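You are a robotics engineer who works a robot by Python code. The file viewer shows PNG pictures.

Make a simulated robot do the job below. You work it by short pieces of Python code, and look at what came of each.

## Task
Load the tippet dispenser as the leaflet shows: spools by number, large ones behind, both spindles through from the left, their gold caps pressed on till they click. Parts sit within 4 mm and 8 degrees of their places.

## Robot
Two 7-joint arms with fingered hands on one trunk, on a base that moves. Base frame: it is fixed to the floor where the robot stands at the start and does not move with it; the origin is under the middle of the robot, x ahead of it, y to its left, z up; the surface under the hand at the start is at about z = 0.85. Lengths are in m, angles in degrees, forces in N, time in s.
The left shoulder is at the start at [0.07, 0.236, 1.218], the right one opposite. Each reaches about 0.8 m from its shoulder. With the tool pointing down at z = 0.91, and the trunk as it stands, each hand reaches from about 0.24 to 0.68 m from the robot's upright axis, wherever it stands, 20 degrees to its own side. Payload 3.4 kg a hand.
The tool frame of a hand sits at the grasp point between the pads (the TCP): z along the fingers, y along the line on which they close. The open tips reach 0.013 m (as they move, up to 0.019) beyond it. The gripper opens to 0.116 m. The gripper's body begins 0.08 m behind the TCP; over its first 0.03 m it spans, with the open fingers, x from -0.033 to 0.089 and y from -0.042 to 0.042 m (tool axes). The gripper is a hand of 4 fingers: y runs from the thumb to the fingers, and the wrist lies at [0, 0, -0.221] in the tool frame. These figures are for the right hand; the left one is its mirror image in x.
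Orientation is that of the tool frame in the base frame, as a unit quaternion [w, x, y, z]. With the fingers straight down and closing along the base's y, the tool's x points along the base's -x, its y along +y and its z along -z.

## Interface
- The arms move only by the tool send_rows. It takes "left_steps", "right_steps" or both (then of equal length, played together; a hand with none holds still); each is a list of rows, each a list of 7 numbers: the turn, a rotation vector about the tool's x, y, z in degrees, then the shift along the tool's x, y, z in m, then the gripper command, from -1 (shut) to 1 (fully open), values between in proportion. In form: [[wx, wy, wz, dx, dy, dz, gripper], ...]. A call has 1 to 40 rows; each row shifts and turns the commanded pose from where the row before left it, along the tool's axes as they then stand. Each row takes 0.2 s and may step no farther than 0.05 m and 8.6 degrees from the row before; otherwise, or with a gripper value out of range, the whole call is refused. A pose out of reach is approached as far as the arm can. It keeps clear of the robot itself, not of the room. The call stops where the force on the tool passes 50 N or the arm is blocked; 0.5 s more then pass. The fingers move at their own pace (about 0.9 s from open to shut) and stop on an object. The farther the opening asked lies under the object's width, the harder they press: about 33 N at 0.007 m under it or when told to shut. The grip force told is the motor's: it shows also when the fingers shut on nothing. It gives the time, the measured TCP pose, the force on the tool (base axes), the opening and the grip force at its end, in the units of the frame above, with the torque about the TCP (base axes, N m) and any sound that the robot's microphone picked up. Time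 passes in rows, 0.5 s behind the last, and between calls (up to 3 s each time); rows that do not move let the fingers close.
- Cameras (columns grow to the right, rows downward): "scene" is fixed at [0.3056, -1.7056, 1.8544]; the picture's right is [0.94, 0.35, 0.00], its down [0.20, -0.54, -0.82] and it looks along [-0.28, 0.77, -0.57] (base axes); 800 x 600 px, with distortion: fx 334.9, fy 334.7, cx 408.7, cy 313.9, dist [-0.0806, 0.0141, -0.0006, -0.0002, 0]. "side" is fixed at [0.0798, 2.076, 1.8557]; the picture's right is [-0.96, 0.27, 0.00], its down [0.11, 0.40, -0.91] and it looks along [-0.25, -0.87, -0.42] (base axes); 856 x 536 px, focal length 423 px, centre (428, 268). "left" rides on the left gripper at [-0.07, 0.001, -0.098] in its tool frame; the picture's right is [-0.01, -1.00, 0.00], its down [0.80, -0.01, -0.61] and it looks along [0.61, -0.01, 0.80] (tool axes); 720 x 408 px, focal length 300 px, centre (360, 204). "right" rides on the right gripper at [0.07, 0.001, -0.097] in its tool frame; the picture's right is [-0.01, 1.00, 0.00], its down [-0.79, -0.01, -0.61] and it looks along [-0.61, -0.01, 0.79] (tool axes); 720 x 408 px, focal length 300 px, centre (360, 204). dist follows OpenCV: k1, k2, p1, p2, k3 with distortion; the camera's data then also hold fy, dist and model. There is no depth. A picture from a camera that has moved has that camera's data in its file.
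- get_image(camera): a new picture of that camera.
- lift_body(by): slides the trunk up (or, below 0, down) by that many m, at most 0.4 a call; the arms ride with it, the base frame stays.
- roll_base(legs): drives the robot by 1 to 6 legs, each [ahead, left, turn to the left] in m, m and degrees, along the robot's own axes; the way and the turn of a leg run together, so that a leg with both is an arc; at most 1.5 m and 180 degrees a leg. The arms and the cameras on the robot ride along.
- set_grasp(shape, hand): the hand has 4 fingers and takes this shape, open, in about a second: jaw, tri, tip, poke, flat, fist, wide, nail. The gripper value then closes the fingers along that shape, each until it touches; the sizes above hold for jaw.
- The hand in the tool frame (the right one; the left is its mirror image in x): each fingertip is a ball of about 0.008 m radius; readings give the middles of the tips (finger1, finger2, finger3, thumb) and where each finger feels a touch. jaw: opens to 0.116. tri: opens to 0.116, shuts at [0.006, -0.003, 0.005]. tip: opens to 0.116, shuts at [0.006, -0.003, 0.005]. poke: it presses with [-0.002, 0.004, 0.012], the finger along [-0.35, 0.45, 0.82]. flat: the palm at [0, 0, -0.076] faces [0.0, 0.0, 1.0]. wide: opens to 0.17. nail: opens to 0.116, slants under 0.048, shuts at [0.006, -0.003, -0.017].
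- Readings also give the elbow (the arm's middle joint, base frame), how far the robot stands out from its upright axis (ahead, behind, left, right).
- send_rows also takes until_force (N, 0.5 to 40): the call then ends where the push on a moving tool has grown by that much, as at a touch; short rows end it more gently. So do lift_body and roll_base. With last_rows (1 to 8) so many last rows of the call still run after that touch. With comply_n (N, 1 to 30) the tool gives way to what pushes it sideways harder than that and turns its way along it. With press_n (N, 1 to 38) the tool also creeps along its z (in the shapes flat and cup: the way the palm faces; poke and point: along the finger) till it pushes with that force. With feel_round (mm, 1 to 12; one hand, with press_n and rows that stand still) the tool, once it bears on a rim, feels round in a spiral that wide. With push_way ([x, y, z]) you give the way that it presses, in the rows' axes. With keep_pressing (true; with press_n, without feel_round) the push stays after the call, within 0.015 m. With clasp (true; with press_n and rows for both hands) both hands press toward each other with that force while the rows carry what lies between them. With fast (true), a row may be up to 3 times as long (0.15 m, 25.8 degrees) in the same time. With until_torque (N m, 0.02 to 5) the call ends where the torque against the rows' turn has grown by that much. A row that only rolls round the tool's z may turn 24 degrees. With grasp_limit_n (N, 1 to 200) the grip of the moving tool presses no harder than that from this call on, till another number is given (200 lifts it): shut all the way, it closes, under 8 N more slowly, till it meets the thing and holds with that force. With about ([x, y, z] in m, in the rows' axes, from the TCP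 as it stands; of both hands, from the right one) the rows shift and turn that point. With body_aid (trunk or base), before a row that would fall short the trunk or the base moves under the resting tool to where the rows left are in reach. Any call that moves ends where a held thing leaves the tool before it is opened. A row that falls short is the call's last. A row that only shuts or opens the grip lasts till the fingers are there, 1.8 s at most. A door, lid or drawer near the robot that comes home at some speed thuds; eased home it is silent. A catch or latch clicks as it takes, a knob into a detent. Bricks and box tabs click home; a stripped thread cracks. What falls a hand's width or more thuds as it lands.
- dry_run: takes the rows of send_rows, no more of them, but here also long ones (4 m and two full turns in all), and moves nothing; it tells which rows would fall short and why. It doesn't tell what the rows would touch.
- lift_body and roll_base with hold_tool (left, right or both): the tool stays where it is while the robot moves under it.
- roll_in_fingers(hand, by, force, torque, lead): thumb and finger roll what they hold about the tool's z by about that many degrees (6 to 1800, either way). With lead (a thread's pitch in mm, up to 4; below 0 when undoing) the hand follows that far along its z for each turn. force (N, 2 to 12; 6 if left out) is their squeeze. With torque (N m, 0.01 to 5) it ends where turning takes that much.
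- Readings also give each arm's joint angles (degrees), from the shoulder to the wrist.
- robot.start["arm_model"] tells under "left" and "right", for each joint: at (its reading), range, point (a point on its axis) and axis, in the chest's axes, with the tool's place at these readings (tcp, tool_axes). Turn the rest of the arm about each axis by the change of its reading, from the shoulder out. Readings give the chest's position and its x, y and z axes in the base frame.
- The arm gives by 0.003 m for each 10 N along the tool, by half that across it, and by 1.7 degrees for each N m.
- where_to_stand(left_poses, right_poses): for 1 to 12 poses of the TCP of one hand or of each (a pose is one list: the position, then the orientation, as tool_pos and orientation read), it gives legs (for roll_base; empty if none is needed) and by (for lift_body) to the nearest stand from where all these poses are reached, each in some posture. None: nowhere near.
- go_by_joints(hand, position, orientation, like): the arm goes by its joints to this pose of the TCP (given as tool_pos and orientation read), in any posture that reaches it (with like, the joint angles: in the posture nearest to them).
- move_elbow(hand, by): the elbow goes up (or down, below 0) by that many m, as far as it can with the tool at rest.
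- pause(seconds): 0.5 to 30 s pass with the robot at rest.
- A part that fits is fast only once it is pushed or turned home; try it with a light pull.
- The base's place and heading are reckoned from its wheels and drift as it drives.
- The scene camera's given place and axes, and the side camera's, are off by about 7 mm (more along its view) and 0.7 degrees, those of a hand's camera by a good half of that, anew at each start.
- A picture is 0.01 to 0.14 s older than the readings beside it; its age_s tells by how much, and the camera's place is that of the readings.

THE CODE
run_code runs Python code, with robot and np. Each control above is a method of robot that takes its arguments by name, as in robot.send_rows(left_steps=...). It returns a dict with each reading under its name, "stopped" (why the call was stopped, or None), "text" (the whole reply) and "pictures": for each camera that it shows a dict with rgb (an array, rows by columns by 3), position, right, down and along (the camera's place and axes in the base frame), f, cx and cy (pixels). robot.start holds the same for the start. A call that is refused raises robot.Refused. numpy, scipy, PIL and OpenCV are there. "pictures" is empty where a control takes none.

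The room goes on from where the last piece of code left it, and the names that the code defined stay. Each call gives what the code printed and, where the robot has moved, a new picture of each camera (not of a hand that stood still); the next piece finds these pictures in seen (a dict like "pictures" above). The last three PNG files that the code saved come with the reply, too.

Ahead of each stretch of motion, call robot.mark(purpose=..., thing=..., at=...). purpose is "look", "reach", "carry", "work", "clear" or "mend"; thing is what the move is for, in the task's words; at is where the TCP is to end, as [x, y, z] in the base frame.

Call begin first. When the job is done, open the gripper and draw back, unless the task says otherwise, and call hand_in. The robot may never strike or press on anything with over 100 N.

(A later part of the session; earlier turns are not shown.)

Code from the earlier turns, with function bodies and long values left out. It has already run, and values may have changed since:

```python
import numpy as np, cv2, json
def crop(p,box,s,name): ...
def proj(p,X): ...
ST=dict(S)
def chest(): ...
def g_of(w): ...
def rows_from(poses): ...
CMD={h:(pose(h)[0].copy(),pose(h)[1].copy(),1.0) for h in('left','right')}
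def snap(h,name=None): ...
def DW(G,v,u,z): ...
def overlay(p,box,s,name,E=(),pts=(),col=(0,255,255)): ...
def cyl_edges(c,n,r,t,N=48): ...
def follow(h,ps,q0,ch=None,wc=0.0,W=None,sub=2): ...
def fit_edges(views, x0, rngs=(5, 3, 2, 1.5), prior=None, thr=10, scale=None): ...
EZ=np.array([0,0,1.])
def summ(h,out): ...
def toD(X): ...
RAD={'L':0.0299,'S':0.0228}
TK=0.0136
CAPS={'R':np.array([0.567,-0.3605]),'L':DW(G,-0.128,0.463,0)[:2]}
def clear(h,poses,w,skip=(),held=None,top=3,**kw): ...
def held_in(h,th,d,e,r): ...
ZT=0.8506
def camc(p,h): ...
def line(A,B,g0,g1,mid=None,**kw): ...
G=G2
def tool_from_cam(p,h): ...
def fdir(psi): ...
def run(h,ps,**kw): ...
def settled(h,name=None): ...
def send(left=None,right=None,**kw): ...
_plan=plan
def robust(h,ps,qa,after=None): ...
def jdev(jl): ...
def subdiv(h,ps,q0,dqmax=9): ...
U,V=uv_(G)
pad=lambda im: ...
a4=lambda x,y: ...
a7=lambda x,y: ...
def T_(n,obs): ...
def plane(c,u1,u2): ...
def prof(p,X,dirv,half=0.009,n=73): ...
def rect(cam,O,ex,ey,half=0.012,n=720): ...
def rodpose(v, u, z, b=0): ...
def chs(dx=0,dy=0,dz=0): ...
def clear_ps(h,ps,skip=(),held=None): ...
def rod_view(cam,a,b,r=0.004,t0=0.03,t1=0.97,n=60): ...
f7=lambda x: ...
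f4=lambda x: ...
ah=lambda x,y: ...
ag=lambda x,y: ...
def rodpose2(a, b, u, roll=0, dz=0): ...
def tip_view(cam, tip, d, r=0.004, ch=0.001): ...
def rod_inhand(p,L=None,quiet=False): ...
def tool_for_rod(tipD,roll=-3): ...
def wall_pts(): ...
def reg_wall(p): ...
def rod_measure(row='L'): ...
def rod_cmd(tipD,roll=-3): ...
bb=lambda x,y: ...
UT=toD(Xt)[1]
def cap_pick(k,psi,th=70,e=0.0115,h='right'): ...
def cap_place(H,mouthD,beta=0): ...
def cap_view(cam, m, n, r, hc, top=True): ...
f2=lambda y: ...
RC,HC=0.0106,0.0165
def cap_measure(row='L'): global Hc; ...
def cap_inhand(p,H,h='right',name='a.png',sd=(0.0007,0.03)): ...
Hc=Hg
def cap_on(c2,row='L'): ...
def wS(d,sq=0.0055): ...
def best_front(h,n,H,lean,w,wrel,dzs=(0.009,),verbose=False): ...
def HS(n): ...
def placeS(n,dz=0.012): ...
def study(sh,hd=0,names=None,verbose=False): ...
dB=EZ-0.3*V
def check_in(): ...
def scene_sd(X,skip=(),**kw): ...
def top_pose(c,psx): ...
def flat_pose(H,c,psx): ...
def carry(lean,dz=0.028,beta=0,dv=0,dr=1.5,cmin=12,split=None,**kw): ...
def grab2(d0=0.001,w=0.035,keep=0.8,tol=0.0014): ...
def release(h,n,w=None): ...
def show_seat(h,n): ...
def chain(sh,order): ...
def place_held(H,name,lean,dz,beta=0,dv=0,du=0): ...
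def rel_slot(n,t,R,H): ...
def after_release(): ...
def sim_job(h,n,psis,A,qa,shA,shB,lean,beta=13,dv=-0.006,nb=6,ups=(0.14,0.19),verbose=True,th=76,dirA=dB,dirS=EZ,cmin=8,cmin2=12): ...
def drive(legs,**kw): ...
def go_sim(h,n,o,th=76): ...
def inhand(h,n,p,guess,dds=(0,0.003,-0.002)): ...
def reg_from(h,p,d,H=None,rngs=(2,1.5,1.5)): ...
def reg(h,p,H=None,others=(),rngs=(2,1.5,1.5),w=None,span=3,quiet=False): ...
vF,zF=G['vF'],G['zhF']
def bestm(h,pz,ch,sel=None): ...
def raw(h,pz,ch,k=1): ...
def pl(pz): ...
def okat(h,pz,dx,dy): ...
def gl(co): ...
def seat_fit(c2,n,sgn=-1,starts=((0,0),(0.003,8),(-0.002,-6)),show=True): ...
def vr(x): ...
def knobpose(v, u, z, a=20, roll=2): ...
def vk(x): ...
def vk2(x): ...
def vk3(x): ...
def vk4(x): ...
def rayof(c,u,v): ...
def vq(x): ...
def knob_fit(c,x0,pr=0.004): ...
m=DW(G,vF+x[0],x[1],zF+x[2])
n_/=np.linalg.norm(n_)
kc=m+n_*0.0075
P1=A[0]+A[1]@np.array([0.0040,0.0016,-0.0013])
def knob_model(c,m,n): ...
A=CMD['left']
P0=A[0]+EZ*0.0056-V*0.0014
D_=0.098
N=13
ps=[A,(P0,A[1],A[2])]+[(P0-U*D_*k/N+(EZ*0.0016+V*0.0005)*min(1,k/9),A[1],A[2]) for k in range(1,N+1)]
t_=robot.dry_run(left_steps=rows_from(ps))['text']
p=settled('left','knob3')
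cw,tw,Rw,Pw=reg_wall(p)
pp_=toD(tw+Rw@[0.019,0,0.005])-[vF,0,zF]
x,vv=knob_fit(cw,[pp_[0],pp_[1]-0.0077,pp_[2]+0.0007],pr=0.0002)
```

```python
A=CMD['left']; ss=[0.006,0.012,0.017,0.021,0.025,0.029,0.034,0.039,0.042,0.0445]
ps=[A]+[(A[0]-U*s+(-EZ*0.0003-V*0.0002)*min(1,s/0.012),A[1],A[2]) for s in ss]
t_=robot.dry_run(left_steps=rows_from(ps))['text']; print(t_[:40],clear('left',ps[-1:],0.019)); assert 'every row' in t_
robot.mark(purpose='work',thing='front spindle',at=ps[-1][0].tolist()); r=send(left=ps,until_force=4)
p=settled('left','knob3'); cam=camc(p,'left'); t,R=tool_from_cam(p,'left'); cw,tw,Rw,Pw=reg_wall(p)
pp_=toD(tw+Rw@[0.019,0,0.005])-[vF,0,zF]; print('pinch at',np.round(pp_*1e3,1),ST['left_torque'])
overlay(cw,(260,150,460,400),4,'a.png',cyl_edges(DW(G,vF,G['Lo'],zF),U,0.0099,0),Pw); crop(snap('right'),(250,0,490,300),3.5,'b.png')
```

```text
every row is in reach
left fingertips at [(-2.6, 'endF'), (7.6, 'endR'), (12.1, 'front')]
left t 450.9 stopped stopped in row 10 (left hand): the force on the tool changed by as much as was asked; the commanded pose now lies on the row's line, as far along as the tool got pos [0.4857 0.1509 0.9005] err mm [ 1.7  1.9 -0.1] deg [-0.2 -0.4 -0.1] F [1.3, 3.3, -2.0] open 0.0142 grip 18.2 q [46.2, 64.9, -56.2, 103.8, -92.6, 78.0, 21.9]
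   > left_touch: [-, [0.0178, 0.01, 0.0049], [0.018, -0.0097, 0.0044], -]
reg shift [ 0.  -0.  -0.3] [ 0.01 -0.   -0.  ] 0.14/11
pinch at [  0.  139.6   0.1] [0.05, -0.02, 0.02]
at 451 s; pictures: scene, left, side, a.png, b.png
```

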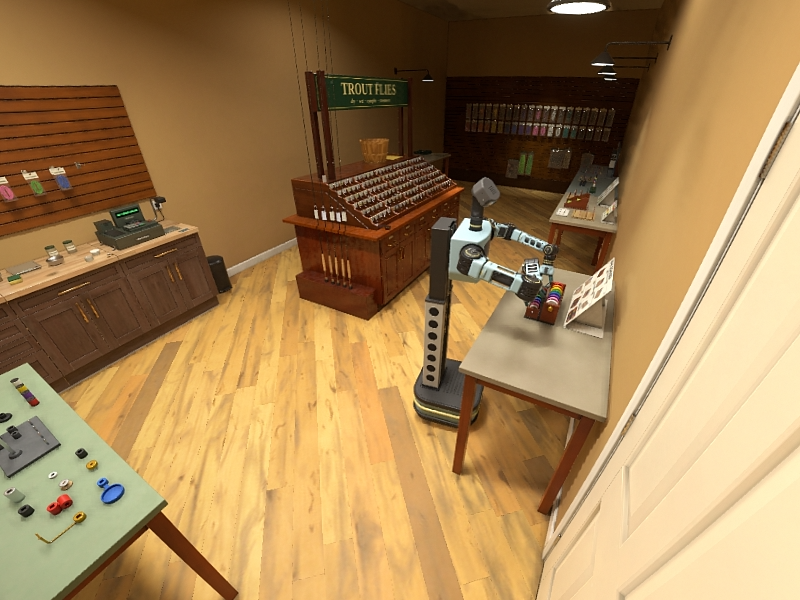

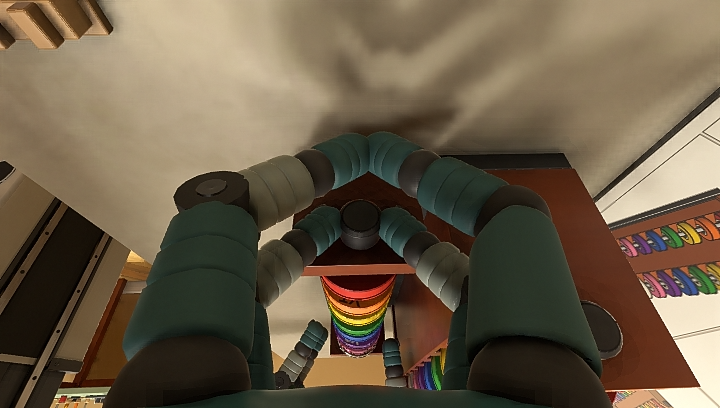

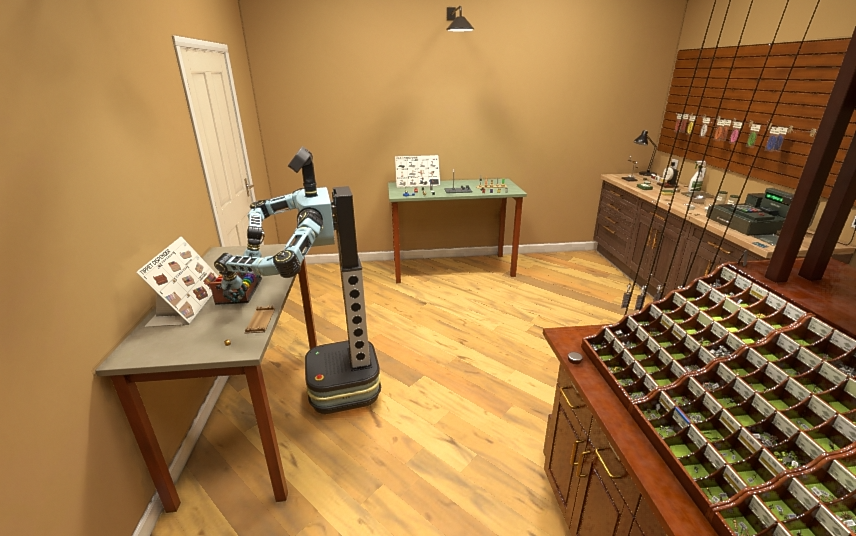

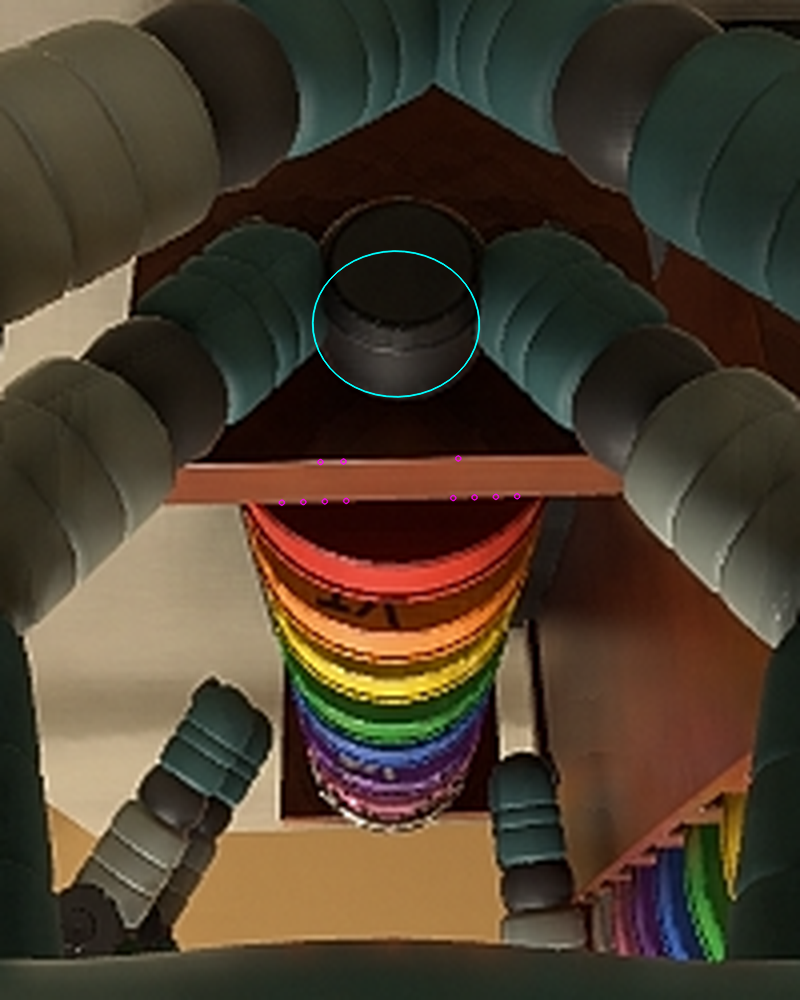

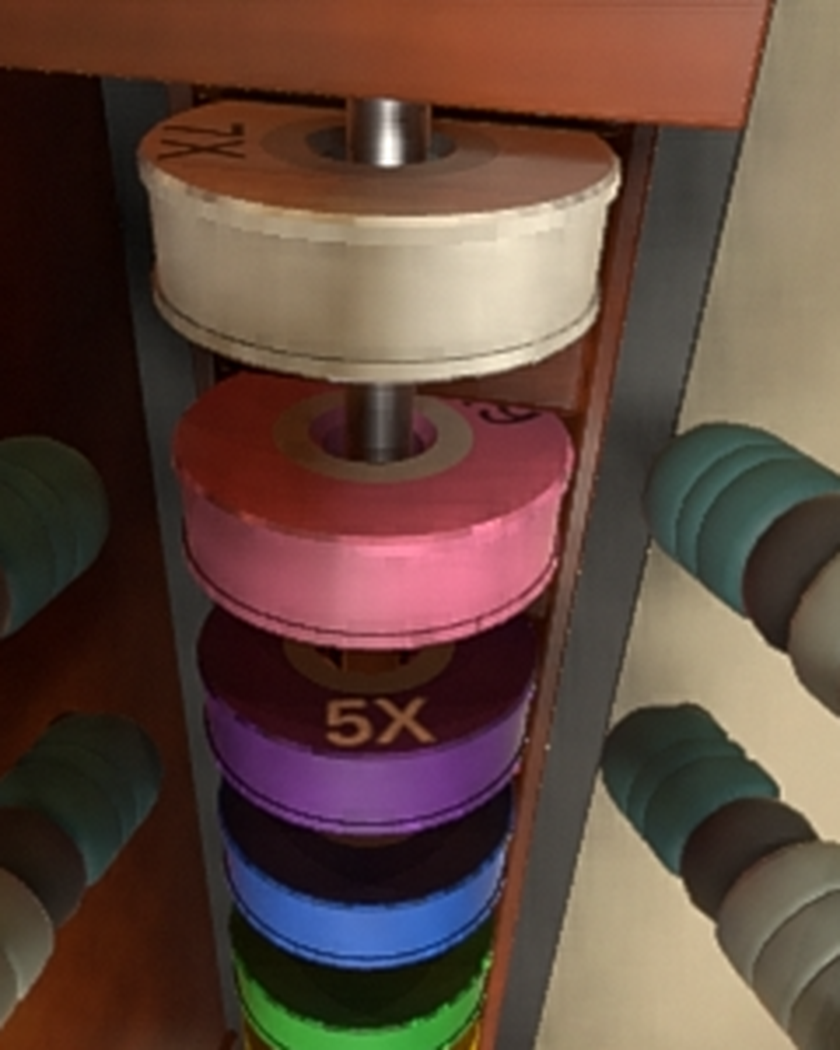

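```python
c0,C0=chest()
for dx,dy in ((0,0.35),(0,0.38),(0.03,0.35),(0.03,0.37),(0.05,0.35)):
    ch=(c0+[dx,dy,0],C0); print(dx,dy)
    for a_ in (30,45): kb=knobpose(vF,0.1535,zF,a_,2); print('   L back',a_,raw('left',kb,ch),okat('left',kb,dx,dy))
    for psi in (66,72): pk=cap_pick('L',psi,70,0.011); print('   R pick',psi,raw('right',pk,ch),okat('right',pk,dx,dy),clear('right',[pk],0.04,('capL',),top=1))
    pz=cap_place(Hc,(vF,UT-0.009,zF),0); print('   R place',raw('right',pz,ch),clear('right',[cap_place(Hc,(vF,-G['Lo'],zF),0)],0.014,top=3))
```

```text
0 0.35
   L back 30 (42, 2, [71, 19, -90, 86, 89, -57, -128], [0.32, 0.3, -0.09]) ok
   L back 45 (47, 2, [65, 24, -88, 85, -78, 46, 35], [0.31, 0.32, -0.11]) ok
   R pick 66 (31, 2, [46, 8, -87, 80, 8, -13, 131], [0.27, -0.25, -0.19]) ([], -0.1) [(6.2, 'rack')]
   R pick 72 (31, 2, [50, 9, -89, 77, 46, -7, 97], [0.28, -0.25, -0.18]) ([], -0.1) [(5.5, 'rack')]
   R place (44, 4, [-16, 100, -12, 100, -64, 58, 8], [0.11, -0.5, 0.03]) [(-2.4, 'endF'), (7.7, 'endR'), (11.3, 'capRear')]
0 0.38
   L back 30 (36, 2, [70, 13, -89, 82, 87, -58, -126], [0.32, 0.27, -0.09]) ([], -0.1)
   L back 45 (42, 2, [67, 19, -91, 81, -77, 44, 37], [0.32, 0.3, -0.1]) ([], -0.1)
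   R pick 66 (37, 2, [47, 14, -87, 86, 7, -12, 133], [0.27, -0.28, -0.19]) ok [(6.2, 'rack')]
   R pick 72 (37, 2, [51, 15, -90, 83, 46, -6, 97], [0.28, -0.28, -0.17]) ([], -0.1) [(5.5, 'rack')]
   R place (50, 4, [-5, 95, -18, 94, -67, 64, 5], [0.1, -0.51, 0.01]) [(-2.4, 'endF'), (7.7, 'endR'), (11.3, 'capRear')]
0.03 0.35
   L back 30 (44, 2, [71, 22, -91, 94, 85, -56, -121], [0.32, 0.31, -0.09]) ([], -0.1)
   L back 45 (50, 2, [64, 28, -89, 93, -83, 44, 42], [0.3, 0.34, -0.11]) ([], -0.1)
   R pick 66 (33, 2, [41, 10, -85, 86, 4, -17, 131], [0.25, -0.25, -0.2]) ok [(6.2, 'rack')]
   R pick 72 (33, 2, [48, 11, -91, 84, 16, -10, 125], [0.27, -0.26, -0.18]) ([], -0.1) [(5.5, 'rack')]
   R place (38, 4, [-2, 106, -31, 106, -58, 51, 5], [0.09, -0.5, 0.06]) [(-2.4, 'endF'), (7.7, 'endR'), (11.3, 'capRear')]
0.03 0.37
   L back 30 (40, 2, [70, 18, -90, 91, 83, -57, -120], [0.32, 0.29, -0.09]) ([], -0.1)
   L back 45 (46, 2, [64, 24, -88, 91, -85, 44, 44], [0.3, 0.32, -0.11]) ([], -0.1)
   R pick 66 (37, 2, [42, 14, -85, 90, 3, -16, 132], [0.25, -0.27, -0.2]) ok [(6.2, 'rack')]
   R pick 72 (37, 2, [49, 15, -91, 87, 15, -9, 127], [0.27, -0.28, -0.18]) ok [(5.5, 'rack')]
   R place (42, 4, [4, 104, -36, 102, -59, 55, 2], [0.09, -0.5, 0.05]) [(-2.4, 'endF'), (7.7, 'endR'), (11.3, 'capRear')]
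0.05 0.35
   L back 30 (45, 4, [60, 22, -80, 99, 75, -64, -119], [0.3, 0.32, -0.13]) ([[0.0, -0.075, 0.0]], 0.0)
   L back 45 (45, 4, [40, 24, -61, 98, -105, 63, 44], [0.24, 0.32, -0.19]) ([[0.0, -0.075, 0.0]], 0.0)
   R pick 66 (34, 2, [40, 11, -86, 90, -2, -19, 136], [0.25, -0.26, -0.21]) ok [(6.2, 'rack')]
   R pick 72 (34, 2, [44, 12, -89, 88, 14, -13, 123], [0.26, -0.26, -0.19]) ok [(5.5, 'rack')]
   R place (34, 4, [3, 110, -39, 109, -55, 48, 2], [0.09, -0.5, 0.08]) [(-2.4, 'endF'), (7.7, 'endR'), (11.3, 'capRear')]
at 451 s; pictures: scene, side
```

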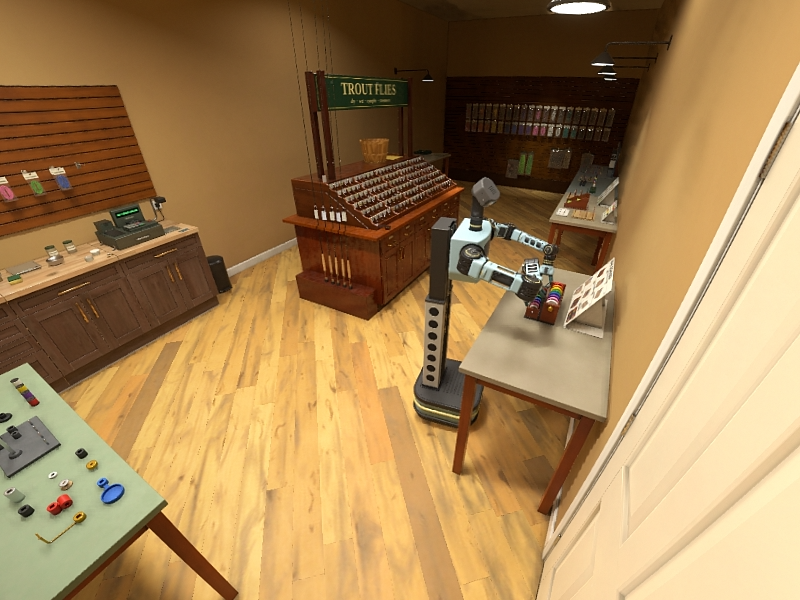

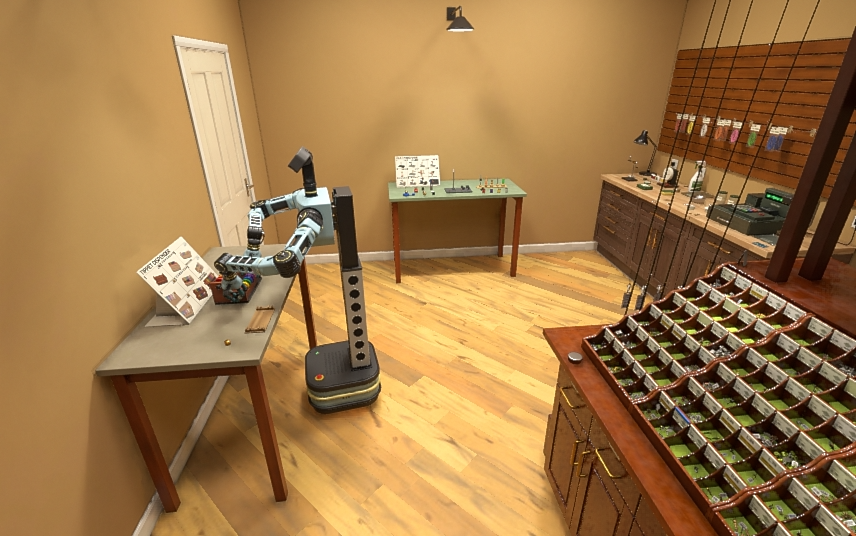

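```python
SHIFT=np.array([0.02,0.365,0]); chN=(c0+SHIFT,C0); Hc0=held_in('right',70,0,0.011,RC)
Bc=cap_place(Hc0,(vF,UT-0.009,zF)); Bc2=cap_place(Hc0,(vF,-G['Lo'],zF)); print(clear('right',[Bc2],0.014,top=3))
A=CMD['right']; qa=ST['right_joint angles']; g=g_of(0.04); OPT=[]
for psi in (66,74,82):
    pk=cap_pick('L',psi,70,0.011); hov=(pk[0]+[0,0,0.024]-0.008*fdir(psi),pk[1]); pre=(hov[0]+[-0.012,-0.02,0.075]-SHIFT,pk[1])
    sweep=[(pre[0]+SHIFT*s,pre[1]) for s in np.linspace(0,1,25)]; print('psi',psi,'sweep',clear('right',sweep,0.04,top=2),'pick',clear('right',[pk],0.04,('capL',),top=2))
    rr=_plan('right',A,pre,qa,A[2],g,0.057,verbose=False,nb=8,cmin=2,dirA=dB,dirB=EZ*0.3-U*0.7,ups=((0.10,0.05),(0.14,0.06)),ts=((0.15,0.92),)); seen_=[]
    for r_ in rr:
        if any(np.linalg.norm(r_['qend']-q_)<40 for q_ in seen_): continue
        seen_.append(r_['qend'])
        dn=line((pre[0]+SHIFT,pre[1]),pk,g,g); o_=follow('right',dn,r_['qend'],chN,wc=0.05); u_=summ('right',o_)
        r2=_plan('right',pk,Bc,o_[-1][0],0,0,0.014,ch=chN,skip=('capL',),after=Bc2,verbose=False,nb=4,cmin=4,ups=((0.16,0.14),(0.2,0.18)),dirA=EZ-0.2*V,dirB=-U*0.6+EZ*0.8-0.2*V)
        print('  go',r_['n'],'m %.0f j%d'%(r_['m'],r_['j']),r_['clm'],np.round(r_['qend']).astype(int),'down m %.0f err %.4f'%(u_['m'],u_['err']),np.round(o_[-1][0]).astype(int),'carry',[(z['n'],round(z['m']),z['j'],z['clm'],np.round(z['qend']).astype(int).tolist()) for z in r2[:1]])
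        if r2: OPT.append((psi,r_,r2[0],pre,hov,pk))
```

```text
[(3.0, 'endF'), (12.5, 'capRear'), (13.2, 'endR')]
psi 66 sweep [(20.6, 'endR'), (21.9, 'pL3')] pick [(6.2, 'rack'), (8.5, 'table')]
  go 29 m 8 j5 (14.1, 'pL4') [  40   20  -73  109 -156   32  -69] down m 8 err 0.0000 [  32   10  -73   87 -153   18  -83] carry [(26, 2, 4, (24.0, 'endR'), [-18, 60, 21, 102, -98, 91, 11])]
  go 30 m 2 j7 (16.4, 'pL6') [  68   21 -100  109    1  -27  161] down m 14 err 0.0000 [ 47  13 -90  87  -3 -15 145] carry [(29, 10, 4, (23.7, 'endF'), [91, 95, -111, 102, -73, 66, 9])]
psi 74 sweep [(11.4, 'endR'), (14.1, 'pL3')] pick [(5.4, 'rack'), (8.5, 'table')]
  go 26 m 12 j5 (24.2, 'pL4') [  63   23  -92  105 -151   17  -55] down m 15 err 0.0000 [  52   13  -93   83 -145    6  -71] carry []
  go 29 m 2 j7 (17.4, 'pL6') [  75   22 -104  105    3  -14  162] down m 13 err 0.0000 [ 55  13 -97  83   5  -5 143] carry [(29, 14, 4, (23.6, 'endR'), [87, 95, -107, 102, -73, 65, 9])]
psi 82 sweep [(3.8, 'endR'), (8.7, 'pL2')] pick [(5.9, 'rack'), (8.5, 'table')]
  go 26 m 28 j6 (18.9, 'pL4') [  77   21 -105  100 -118    3  -78] down m 30 err 0.0000 [  72    7 -117   78 -118  -12  -77] carry []
  go 27 m 28 j6 (15.9, 'pL4') [  62   23  -89  100 -102   15 -106] down m 23 err 0.0000 [  46   12  -82   78  -77   17 -149] carry [(27, 9, 4, (25.3, 'endF'), [39, 95, -62, 102, -69, 62, 8])]
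  go 28 m 2 j7 (12.3, 'pL6') [  80   21 -108  100    2   -1  164] down m 11 err 0.0000 [  63   10 -105   78   10    7  145] carry [(28, 17, 4, (22.6, 'endR'), [88, 95, -108, 102, -73, 66, 9])]
at 451 s; pictures: none, as the robot has not moved
```

```python
OPT=[]
for th in (60,52):
  Hc0=held_in('right',th,0,0.011,RC); Bc=cap_place(Hc0,(vF,UT-0.009,zF)); Bc2=cap_place(Hc0,(vF,-G['Lo'],zF)); print('th',th,clear('right',[Bc2],0.014,top=3),raw('right',Bc,chN))
  for psi in (66,78,90):
    pk=cap_pick('L',psi,th,0.011); hov=(pk[0]+[0,0,0.024]-0.008*fdir(psi),pk[1]); pre=(hov[0]+[-0.02,-0.02,0.075]-SHIFT,pk[1])
    sweep=[(pre[0]+SHIFT*s,pre[1]) for s in np.linspace(0,1,25)]; print(' psi',psi,'sweep',clear('right',sweep,0.04,top=1),'pick',clear('right',[pk],0.04,('capL',),top=2))
    rr=_plan('right',A,pre,qa,A[2],g,0.057,verbose=False,nb=6,cmin=2,dirA=dB,dirB=EZ*0.3-U*0.7,ups=((0.10,0.05),(0.14,0.06)),ts=((0.15,0.92),)); seen_=[]
    for r_ in rr:
        if any(np.linalg.norm(r_['qend']-q_)<40 for q_ in seen_): continue
        seen_.append(r_['qend'])
        dn=line((pre[0]+SHIFT,pre[1]),pk,g,g); o_=follow('right',dn,r_['qend'],chN,wc=0.05); u_=summ('right',o_)
        r2=_plan('right',pk,Bc,o_[-1][0],0,0,0.014,ch=chN,skip=('capL',),after=Bc2,verbose=False,nb=4,cmin=4,ups=((0.16,0.14),(0.2,0.18)),dirA=EZ-0.2*V,dirB=-U*0.6+EZ*0.8-0.2*V)
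        print('    go',r_['n'],'m %.0f j%d'%(r_['m'],r_['j']),r_['clm'],np.round(r_['qend']).astype(int),'down m %.0f err %.4f'%(u_['m'],u_['err']),np.round(o_[-1][0]).astype(int),'carry',[(z['n'],round(z['m']),z['j'],z['clm'],np.round(z['qend']).astype(int).tolist()) for z in r2[:1]])
        if r2: OPT.append((th,psi,r_,r2[0],pre,hov,pk))
```

```text
th 60 [(3.0, 'endF'), (16.1, 'capRear'), (16.8, 'endR')] (51, 2, [23, 95, -52, 91, -50, 62, -11], [0.08, -0.51, 0.01])
 psi 66 sweep [(29.3, 'endR')] pick [(11.3, 'table'), (14.9, 'rack')]
    go 24 m 4 j5 (29.9, 'pS3') [  82   16 -106  110 -160   32  -23] down m 2 err 0.0023 [  58   10  -97   88 -162   24  -44] carry [(26, 3, 5, (19.2, 'endR'), [43, 94, -69, 95, -55, 62, -5])]
    go 30 m 2 j7 (10.1, 'pL6') [  84   16 -108  110   19  -31  161] down m 14 err 0.0000 [  61    9 -101   88   14  -23  144] carry [(29, 8, 4, (18.4, 'endF'), [80, 94, -104, 95, -58, 64, -4])]
 psi 78 sweep [(17.8, 'endR')] pick [(11.3, 'table'), (17.0, 'rack')]
    go 25 m 27 j5 (29.8, 'pS3') [  85   18 -108  104 -137   16  -49] down m 26 err 0.0000 [  71    8 -110   82 -135    7  -60] carry [(27, 3, 4, (22.4, 'endF'), [48, 94, -74, 95, -55, 62, -5])]
    go 28 m 2 j7 (12.2, 'pL5') [  94   14 -117  104   20  -11  163] down m 12 err 0.0000 [  74    6 -114   82   25   -5  143] carry [(28, 14, 4, (17.5, 'endF'), [80, 94, -104, 95, -58, 64, -4])]
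 psi 90 sweep [(9.9, 'endR')] pick [(11.3, 'table'), (14.6, 'rack')]
    go 27 m 28 j6 (24.0, 'pL4') [  72   19  -93   96  -84   26 -118] down m 29 err 0.0000 [  56    8  -88   73  -77   27 -143] carry [(28, 14, 4, (19.7, 'endF'), [71, 94, -96, 95, -57, 63, -4])]
    go 26 m 14 j5 (25.2, 'pL4') [ 101    9 -125   96 -147   -9  -29] down m 17 err 0.0000 [  86   -2 -130   73 -140  -16  -41] carry []
    go 27 m 2 j7 (15.5, 'pL5') [  99   11 -123   96   15    8  166] down m 8 err 0.0000 [  83    0 -126   73   25   14  150] carry [(27, 21, 3, (16.8, 'endF'), [89, 94, -112, 95, -59, 64, -3])]
th 52 [(3.0, 'endF'), (16.8, 'front'), (18.5, 'table')] (50, 2, [-15, 97, -21, 84, -34, 64, -23], [0.1, -0.51, 0.02])
 psi 66 sweep [(29.3, 'pS0')] pick [(13.4, 'table'), (25.6, 'rack')]
    go 24 m 23 j5 (30.1, 'pL5') [  87   13 -106  107 -141   35  -33] down m 15 err 0.0000 [  71    5 -107   87 -149   27  -39] carry [(26, 11, 4, (14.6, 'endR'), [62, 92, -91, 89, -45, 65, -15])]
    go 23 m 10 j5 (30.4, 'pS3') [ 105    5 -121  107 -152   25   -4] down m 7 err 0.0000 [  80    1 -117   87 -156   23  -20] carry [(26, 8, 4, (16.0, 'endR'), [74, 92, -102, 89, -46, 65, -15])]
 psi 78 sweep [(21.0, 'endR')] pick [(13.4, 'table'), (26.3, 'rack')]
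    go 25 m 26 j4 (31.2, 'pS3') [ 101    9 -119  102 -125   13  -43] down m 23 err 0.0000 [  84    0 -121   82 -126    8  -53] carry [(27, 7, 4, (17.3, 'endR'), [70, 92, -98, 89, -45, 65, -15])]
    go 28 m 2 j7 (12.5, 'pL5') [ 107    5 -125  102   35   -8  164] down m 12 err 0.0000 [  86   -1 -124   82   42   -6  143] carry [(27, 2, 7, (18.1, 'endR'), [27, 93, -57, 89, 137, -64, 164])]
 psi 90 sweep [(14.5, 'endR')] pick [(13.4, 'table'), (21.9, 'rack')]
    go 27 m 28 j6 (26.2, 'pL3') [  70   16  -87   95  -95   38 -109] down m 28 err 0.0000 [  60    5  -89   73  -89   33 -128] carry [(28, 17, 4, (16.1, 'endF'), [58, 92, -87, 89, -45, 65, -15])]
    go 26 m 13 j3 (28.6, 'pL4') [ 114   -1 -134   95 -134  -12  -28] down m 8 err 0.0000 [  95  -11 -139   73 -135  -16  -33] carry [(29, 2, 4, (19.8, 'pS7'), [61, 92, -90, 89, -45, 65, -15])]
    go 27 m 2 j7 (17.7, 'pL5') [ 111    1 -131   95   28   10  167] down m 7 err 0.0000 [  94   -9 -136   73   37   14  154] carry []
at 451 s; pictures: none, as the robot has not moved
```

```python
OPT=[]
for dx,dy in ((-0.02,0.375),(0,0.375)):
 SHIFT=np.array([dx,dy,0]); chN=(c0+SHIFT,C0)
 for th,psi in ((60,86),(60,92),(66,86)):
    Hc0=held_in('right',th,0,0.011,RC); Bc=cap_place(Hc0,(vF,UT-0.009,zF)); Bc2=cap_place(Hc0,(vF,-G['Lo'],zF))
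    pk=cap_pick('L',psi,th,0.011); hov=(pk[0]+[0,0,0.024]-0.008*fdir(psi),pk[1]); pre=(hov[0]+[-0.05,-0.035,0.07]-SHIFT,pk[1])
    sweep=[(pre[0]+SHIFT*s,pre[1]) for s in np.linspace(0,1,25)]; print(dx,'th',th,'psi',psi,'sweep',clear('right',sweep,0.04,top=1),'pick',clear('right',[pk],0.04,('capL',),top=2))
    rr=_plan('right',A,pre,qa,A[2],g,0.057,verbose=False,nb=6,cmin=2,dirA=dB,dirB=EZ*0.3-U*0.7,ups=((0.10,0.05),(0.14,0.06)),ts=((0.15,0.92),)); seen_=[]
    for r_ in rr:
        if any(np.linalg.norm(r_['qend']-q_)<40 for q_ in seen_) or r_['m']<15: continue
        seen_.append(r_['qend'])
        dn=line((pre[0]+SHIFT,pre[1]),pk,g,g); o_=follow('right',dn,r_['qend'],chN,wc=0.05); u_=summ('right',o_)
        r2=_plan('right',pk,Bc,o_[-1][0],0,0,0.014,ch=chN,skip=('capL',),after=Bc2,verbose=False,nb=4,cmin=4,ups=((0.16,0.14),(0.2,0.18)),dirA=EZ-0.2*V,dirB=-U*0.6+EZ*0.8-0.2*V)
        print('    go',r_['n'],'m %.0f j%d'%(r_['m'],r_['j']),r_['clm'],np.round(robust('right',r_['ps'],qa,None),3),np.round(r_['qend']).astype(int),'down m %.0f err %.4f'%(u_['m'],u_['err']),np.round(o_[-1][0]).astype(int),'carry',[(z['n'],round(z['m']),z['j'],z['clm'],np.round(z['qend']).astype(int).tolist()) for z in r2[:1]])
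        if r2: OPT.append((dx,dy,th,psi,r_,r2[0],pre,hov,pk))
```

```text
-0.02 th 60 psi 86 sweep [(1.7, 'pL3')] pick [(11.3, 'table'), (15.1, 'rack')]
    go 26 m 28 j6 (14.4, 'pL4') [ 0.    26.769 12.682  1.69 ] [  74   24  -96  100  -88   21 -111] down m 26 err 0.0000 [  57    7  -86   67  -73   28 -146] carry [(28, 22, 4, (20.2, 'endF'), [72, 86, -95, 84, -56, 67, -5])]
    go 25 m 18 j5 (17.0, 'pL4') [ 0.     5.996 10.074 35.476] [  99   15 -124  100 -144   -5  -34] down m 15 err 0.0000 [  86   -4 -132   67 -138  -19  -38] carry [(28, 5, 4, (23.5, 'endF'), [46, 86, -67, 84, -59, 68, -4])]
-0.02 th 60 psi 92 sweep [(-1.4, 'pL3')] pick [(11.3, 'table'), (14.6, 'rack')]
    go 27 m 27 j4 (9.7, 'pL4') [ 0.    26.71  14.575  3.939] [  69   23  -90   95  -75   30 -130] down m 14 err 0.0000 [  55    4  -81   61  -69   37 -158] carry [(28, 14, 7, (19.5, 'endF'), [72, 86, -95, 84, -56, 67, -5])]
-0.02 th 66 psi 86 sweep [(-1.6, 'pL3')] pick [(9.6, 'rack'), (9.6, 'table')]
    go 26 m 27 j4 (12.2, 'pL4') [ 0.    26.756 18.242  3.045] [  70   26  -95  100  -78   17 -125] down m 13 err 0.0000 [  50    7  -78   66  -68   29 -159] carry [(28, 13, 7, (22.1, 'endF'), [68, 87, -88, 89, -65, 67, 2])]
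    go 26 m 18 j5 (13.7, 'pL4') [ 0.     7.298  9.31  32.031] [  91   20 -119  100 -144   -6  -43] down m 19 err 0.0000 [  80    0 -128   66 -138  -22  -46] carry [(28, 3, 4, (25.8, 'endF'), [23, 85, -40, 89, -69, 70, 4])]
0 th 60 psi 86 sweep [(17.5, 'pL3')] pick [(11.3, 'table'), (15.1, 'rack')]
    go 26 m 27 j6 (25.7, 'pS3') [ 0.    26.677 10.654  2.164] [  75   25  -98  104  -97   20 -102] down m 32 err 0.0000 [  58    9  -90   73  -76   24 -140] carry [(28, 20, 4, (19.3, 'endF'), [61, 90, -85, 89, -56, 66, -6])]
0 th 60 psi 92 sweep [(13.7, 'pL3')] pick [(11.3, 'table'), (14.6, 'rack')]
    go 27 m 27 j4 (24.0, 'pL4') [ 0.    26.823 13.036  2.817] [  69   24  -91  100  -81   28 -124] down m 19 err 0.0000 [  55    7  -83   67  -72   34 -153] carry [(28, 20, 7, (16.8, 'endF'), [55, 90, -78, 89, -56, 66, -6])]
    go 26 m 19 j4 (25.3, 'pS4') [ 0.     6.447 10.041 32.094] [ 102   13 -128  100 -143  -12  -35] down m 12 err 0.0000 [  88   -5 -135   67 -140  -24  -37] carry []
0 th 66 psi 86 sweep [(15.1, 'pL3')] pick [(9.6, 'rack'), (9.6, 'table')]
    go 26 m 27 j4 (24.5, 'pS3') [ 0.    26.661 15.812  2.95 ] [  74   27 -100  104  -86   12 -114] down m 18 err 0.0000 [  50   10  -82   72  -70   25 -154] carry [(28, 16, 4, (22.8, 'endF'), [68, 91, -89, 93, -65, 65, 2])]
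    go 26 m 19 j5 (24.8, 'pS3') [ 0.     9.788  9.074 30.026] [  88   22 -116  104 -144   -2  -46] down m 22 err 0.0000 [  79    3 -125   72 -136  -18  -51] carry []
at 451 s; pictures: none, as the robot has not moved
```

```python
dx,dy,th,psi,rgo,rca,pre,hov,pk=[o_ for o_ in OPT if o_[0]==0 and o_[2]==60 and o_[3]==86][0]; SHIFT=np.array([dx,dy,0]); chN=(c0+SHIFT,C0); CAPJ=dict(th=th,psi=psi,hov=hov,pk=pk)
psR=rgo['ps']; AL=CMD['left']; gL=g_of(0.032); kb=knobpose(vF,0.1535,zF,40,2); W=(np.array([0.46,0.365,0.965]),kb[1])
psL=line(AL,W,gL,gL,mid=AL[0]+U*0.10+EZ*0.005); print(len(psL),len(psR),clear_ps('left',psL[1:]),clear_ps('right',psR[1:]))
oL=follow('left',psL,ST['left_joint angles'],(c0,C0),wc=0.05); print(summ('left',oL),np.round(oL[-1][0]))
print('left sweep',clear('left',[(W[0]+SHIFT*s,W[1]) for s in np.linspace(0,1,15)],0.032,top=2))
psL=psL+[psL[-1]]*(len(psR)-len(psL))
t_=robot.dry_run(left_steps=rows_from(psL),right_steps=rows_from(psR))['text']; print(t_[:200]); assert 'every row' in t_
robot.mark(purpose='clear',thing='front spindle',at=W[0].tolist()); r=send(left=[AL,(AL[0],AL[1],gL)]); print(ST['left_fingertips'],ST.get('left_touch'))
if not ST.get('left_touch'):
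    psL[0]=CMD['left']; robot.mark(purpose='reach',thing='gold cap',at=pk[0].tolist()); r=send(left=psL,right=psR)
```

```text
10 27 (13.6, 'endF', 0) (11.4, 'pS6', 0)
{'err': np.float64(2.484006205597411e-10), 'm': np.float64(13.015100482220532), 'j': 6, 'dq': np.float64(9.50324359709062), 'elb': np.float64(1.1327362543123245)} [ 49.  73. -50.  58. -64. 102. -26.]
left sweep [(67.3, 'capL'), (68.9, 'rack')]
every row is in reach
left fingertips at the last pose, as now bent (base frame): [[0.46, 0.379, 0.953], [0.442, 0.35, 0.974], [0.471, 0.345, 0.975], [0.471, 0.376, 0.952]]
right fingertips at the las
left t 452.3 stopped None pos [0.4854 0.1498 0.9011] err mm [-0.3 -1.1  0.6] deg [-0.2  0.  -0.1] F [0.7, -0.1, -0.1] open 0.0327 grip 0.0 q [46.3, 64.8, -56.1, 103.6, -92.4, 78.1, 21.7]
[[-0.0189, 0.0226, 0.0044], [0.0187, 0.0255, 0.0046], [0.0189, -0.0261, 0.0053], [-0.019, -0.024, 0.0061]] None
left t 458.0 stopped None pos [0.4605 0.3645 0.9638] err mm [ 0.5 -0.5 -1.2] deg [-0.2 -0.1 -0. ] F [0.5, -0.3, 0.0] open 0.0326 grip 0.0 q [47.3, 72.4, -46.4, 58.2, -64.8, 102.5, -26.2]
right t 458.0 stopped None pos [0.4415 0.0505 0.9748] err mm [-0.4 -0.8  0.2] deg [-0.4  0.2  0.3] F [-0.4, -0.7, -0.1] open 0.0396 grip 0.0 q [71.9, 24.8, -94.6, 104.1, -97.7, 23.3, -102.9]
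at 458 s; pictures: scene, right, left, side
```

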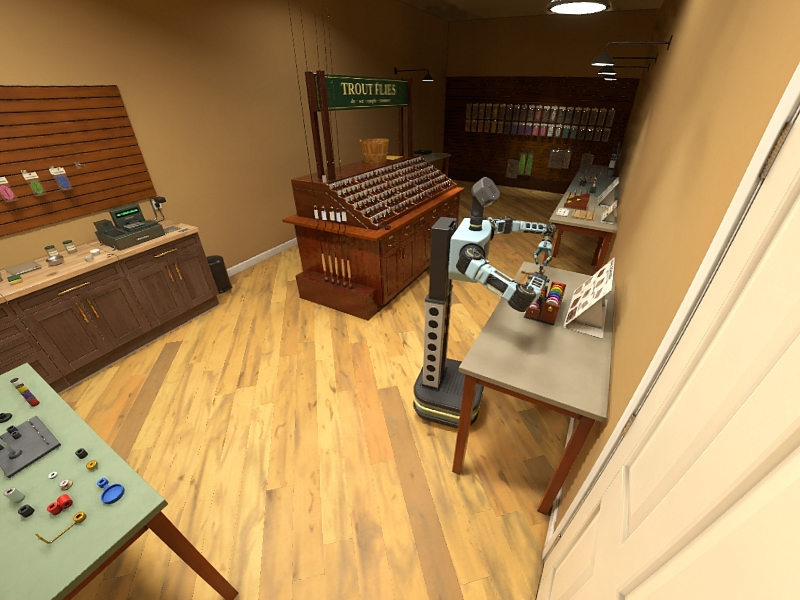

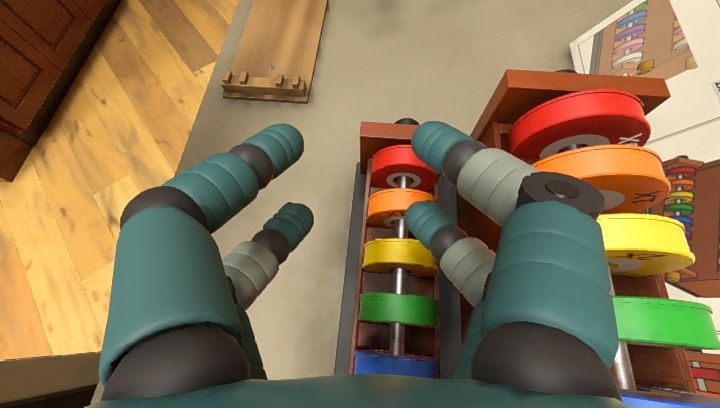

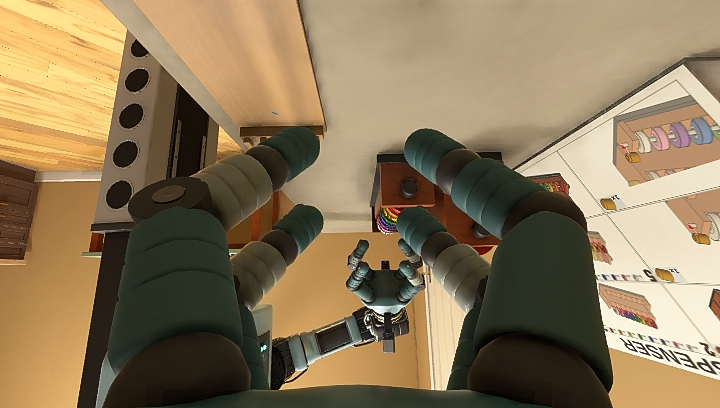

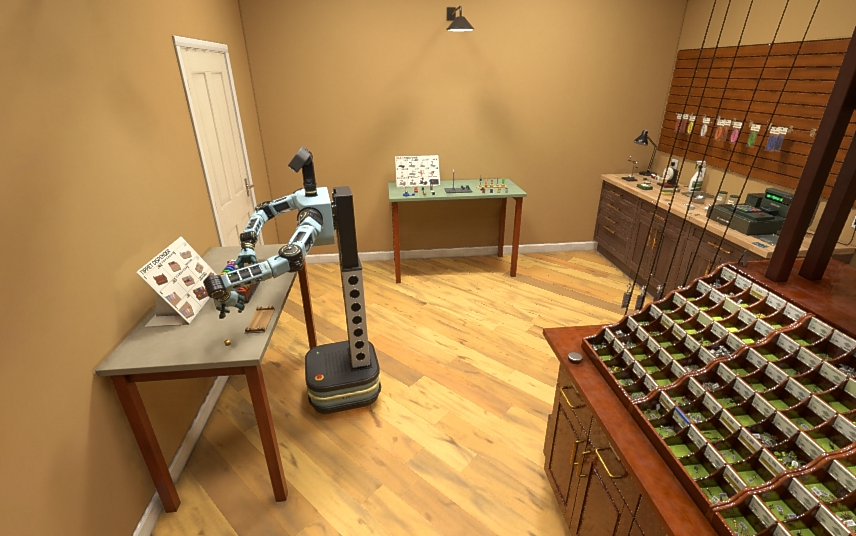

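```python
p=settled('right','top1'); c2,t2,R2,Pv=reg('right',p); E=[]
for n in ('S0','S1','S2','S3','L0','L1','L2','L3'):
    cc,m=seat_fit(c2,n); E+=cyl_edges(cc,m,RAD[n[0]],TK)
overlay(c2,(330,50,720,400),2.6,'a.png',E,Pv)
print(clear('right',[(CMD['right'][0]+SHIFT*s,CMD['right'][1]) for s in np.linspace(0,1,25)],0.04,top=2))
robot.mark(purpose='reach',thing='gold cap',at=pk[0].tolist()); r=drive([[0,0.375,0]]); print(r['stopped'])
```

```text
reg shift(v,u,z) mm [0.3 1.2 0.2] turn [ 0.01 -0.01 -0.01] fit 0.19/72 of 72
S0 off (v,u,z) mm [-0.3 -0.4  2.2] lean(top to left) -0.7 yaw -0.3 fit 0.14/159
S1 off (v,u,z) mm [ 0.1 -1.6  4. ] lean(top to left) -0.1 yaw 1.9 fit 0.26/167
S2 off (v,u,z) mm [-0.3 -0.5 -1.5] lean(top to left) 1.0 yaw -0.5 fit 0.25/170
S3 off (v,u,z) mm [-2.7 -0.4  3.3] lean(top to left) -1.2 yaw -0.7 fit 0.29/194
L0 off (v,u,z) mm [ 0.6  0.3 -1.6] lean(top to left) -0.9 yaw -0.6 fit 0.21/97
L1 off (v,u,z) mm [ 0.7  0.8 -1.6] lean(top to left) -0.8 yaw 0.0 fit 0.36/99
L2 off (v,u,z) mm [-2.2 -0.9  1.1] lean(top to left) -0.4 yaw -0.3 fit 0.20/101
L3 off (v,u,z) mm [1.5 1.1 2.3] lean(top to left) -4.4 yaw 1.8 fit 0.33/112
[(17.5, 'pL3'), (21.3, 'endR')]
left t 460.7 stopped None pos [0.4568 0.7392 0.9655] err mm [ 0.5 -0.5 -1.2] deg [-0.2 -0.1 -0. ] F [-0.2, -0.5, -0.4] open 0.0326 grip 0.1 q [47.3, 72.4, -46.4, 58.3, -64.8, 102.6, -26.1]
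right t 460.7 stopped None pos [0.4393 0.4255 0.9749] err mm [-0.4 -0.8  0.2] deg [-0.4  0.2  0.3] F [0.2, 0.4, 0.1] open 0.0396 grip 0.1 q [71.9, 25.0, -94.6, 104.3, -97.9, 23.2, -102.7]
['robot x, y, heading: [0.0428, 0.2652, 0.2]', 'chest position: [0.0398, 0.2655, 1.219]']
None
at 461 s; pictures: scene, right, left, side, a.png
```

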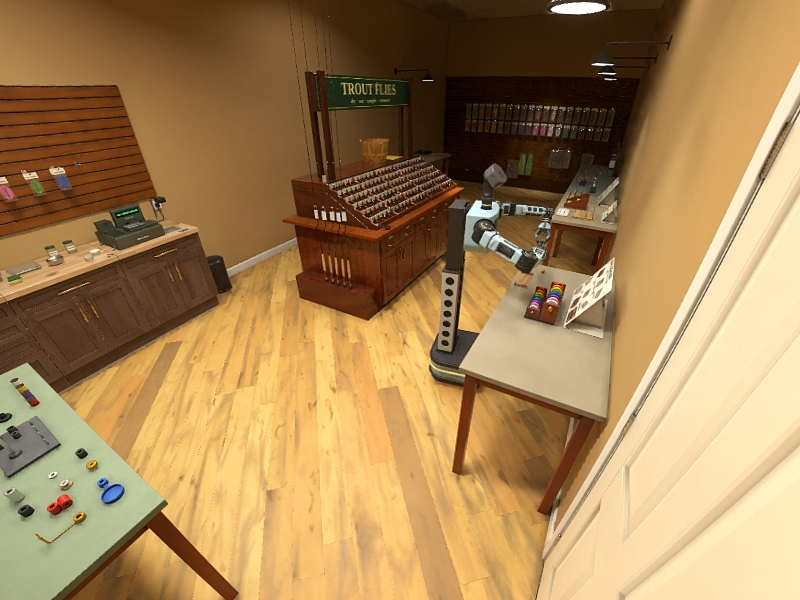

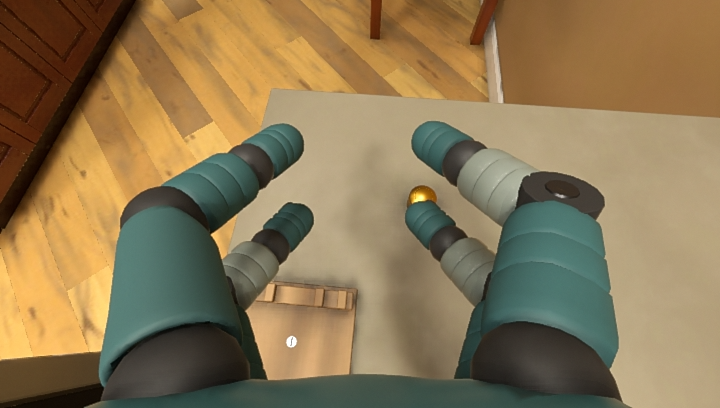

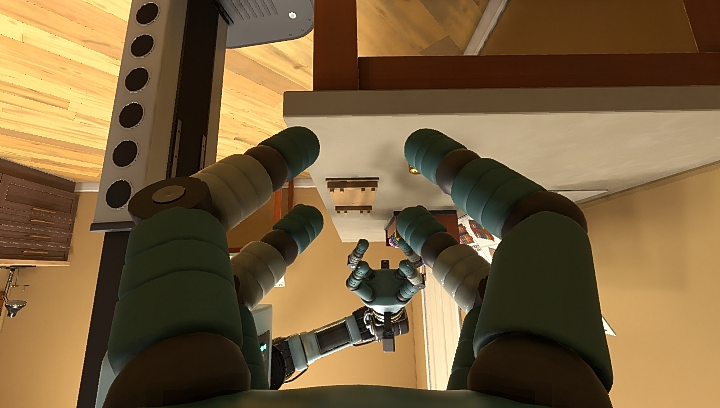

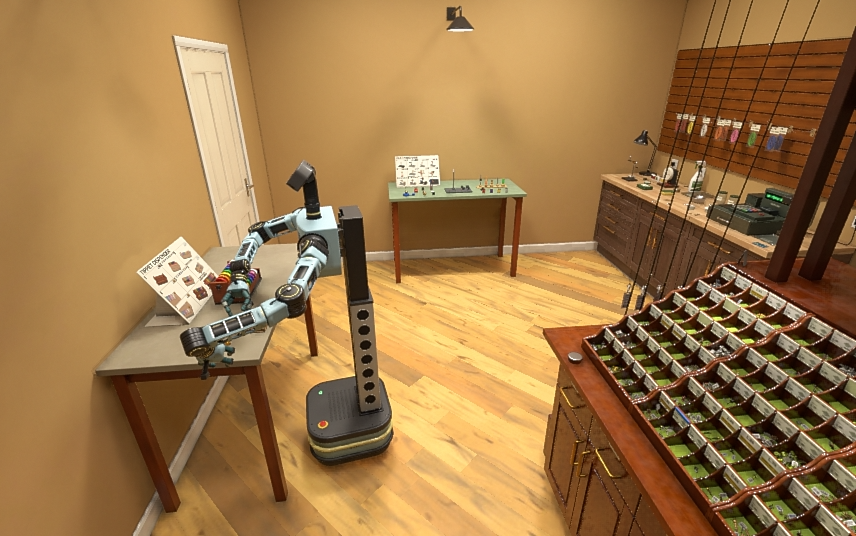

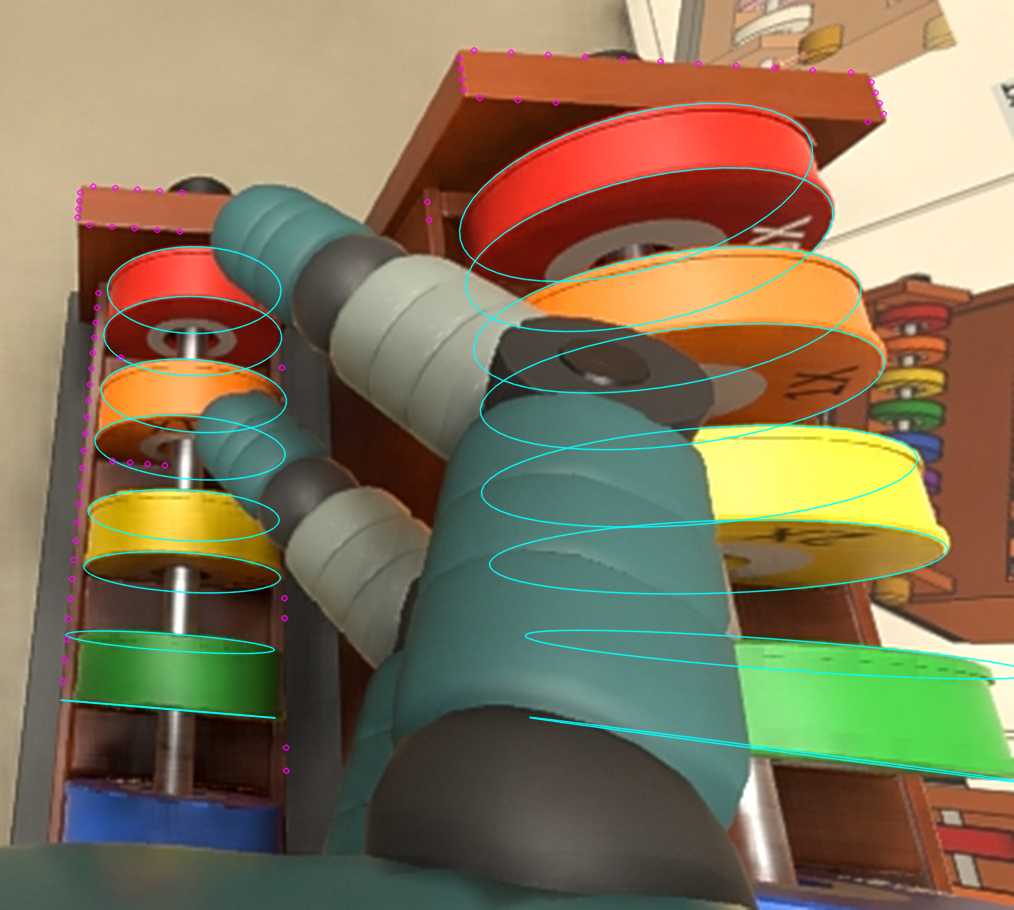

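```python
c0,C0=chest(); p=settled('right','caphov'); cam=camc(p,'right'); print('cap top px',proj(cam,[*CAPS['L'],ZT+0.018]))
A=CMD['right']; g=A[2]; hov=CAPJ['hov']; ps=line(A,hov,g,g,mid=hov[0]+[-0.008,-0.012,0.04]); print(len(ps),clear_ps('right',ps,('capL',)),clear('right',ps,0.04,top=3))
r=run('right',ps)
p=settled('right','caphov'); cam=camc(p,'right'); u,v=proj(cam,[*CAPS['L'],ZT+0.01]); box=(int(u-45),int(v-45),int(u+45),int(v+45))
f=lambda x: cap_view(cam,np.array([x[0],x[1],ZT+x[2]]),EZ,RC,HC,False)
x,e,N,_=fit_edges([f],[*CAPS['L'],0],rngs=(8,5,3,2,1.5),thr=8,prior=lambda y:[y[2]/0.0004]); print(x,e,N)
overlay(cam,box,10,'a.png',cyl_edges(np.array([x[0],x[1],ZT+x[2]+HC/2]),EZ,RC,HC))
```

```text
cap top px [420.9601 196.7643]
7 (31.0, 'rack', 6) [(14.1, 'capL'), (31.0, 'rack'), (35.3, 'table')]
right t 462.4 stopped None pos [0.4927 0.4609 0.9033] err mm [ 0.8 -0.4 -1.3] deg [-0.3  0.3  0.6] F [0.2, 0.2, -0.3] open 0.0398 grip 0.0 q [60.5, 12.1, -88.8, 78.0, -79.5, 25.9, -134.2]
[0.492  0.4634 0.0021] 0.10145708031938032 70
at 462 s; pictures: scene, right, side, a.png
```

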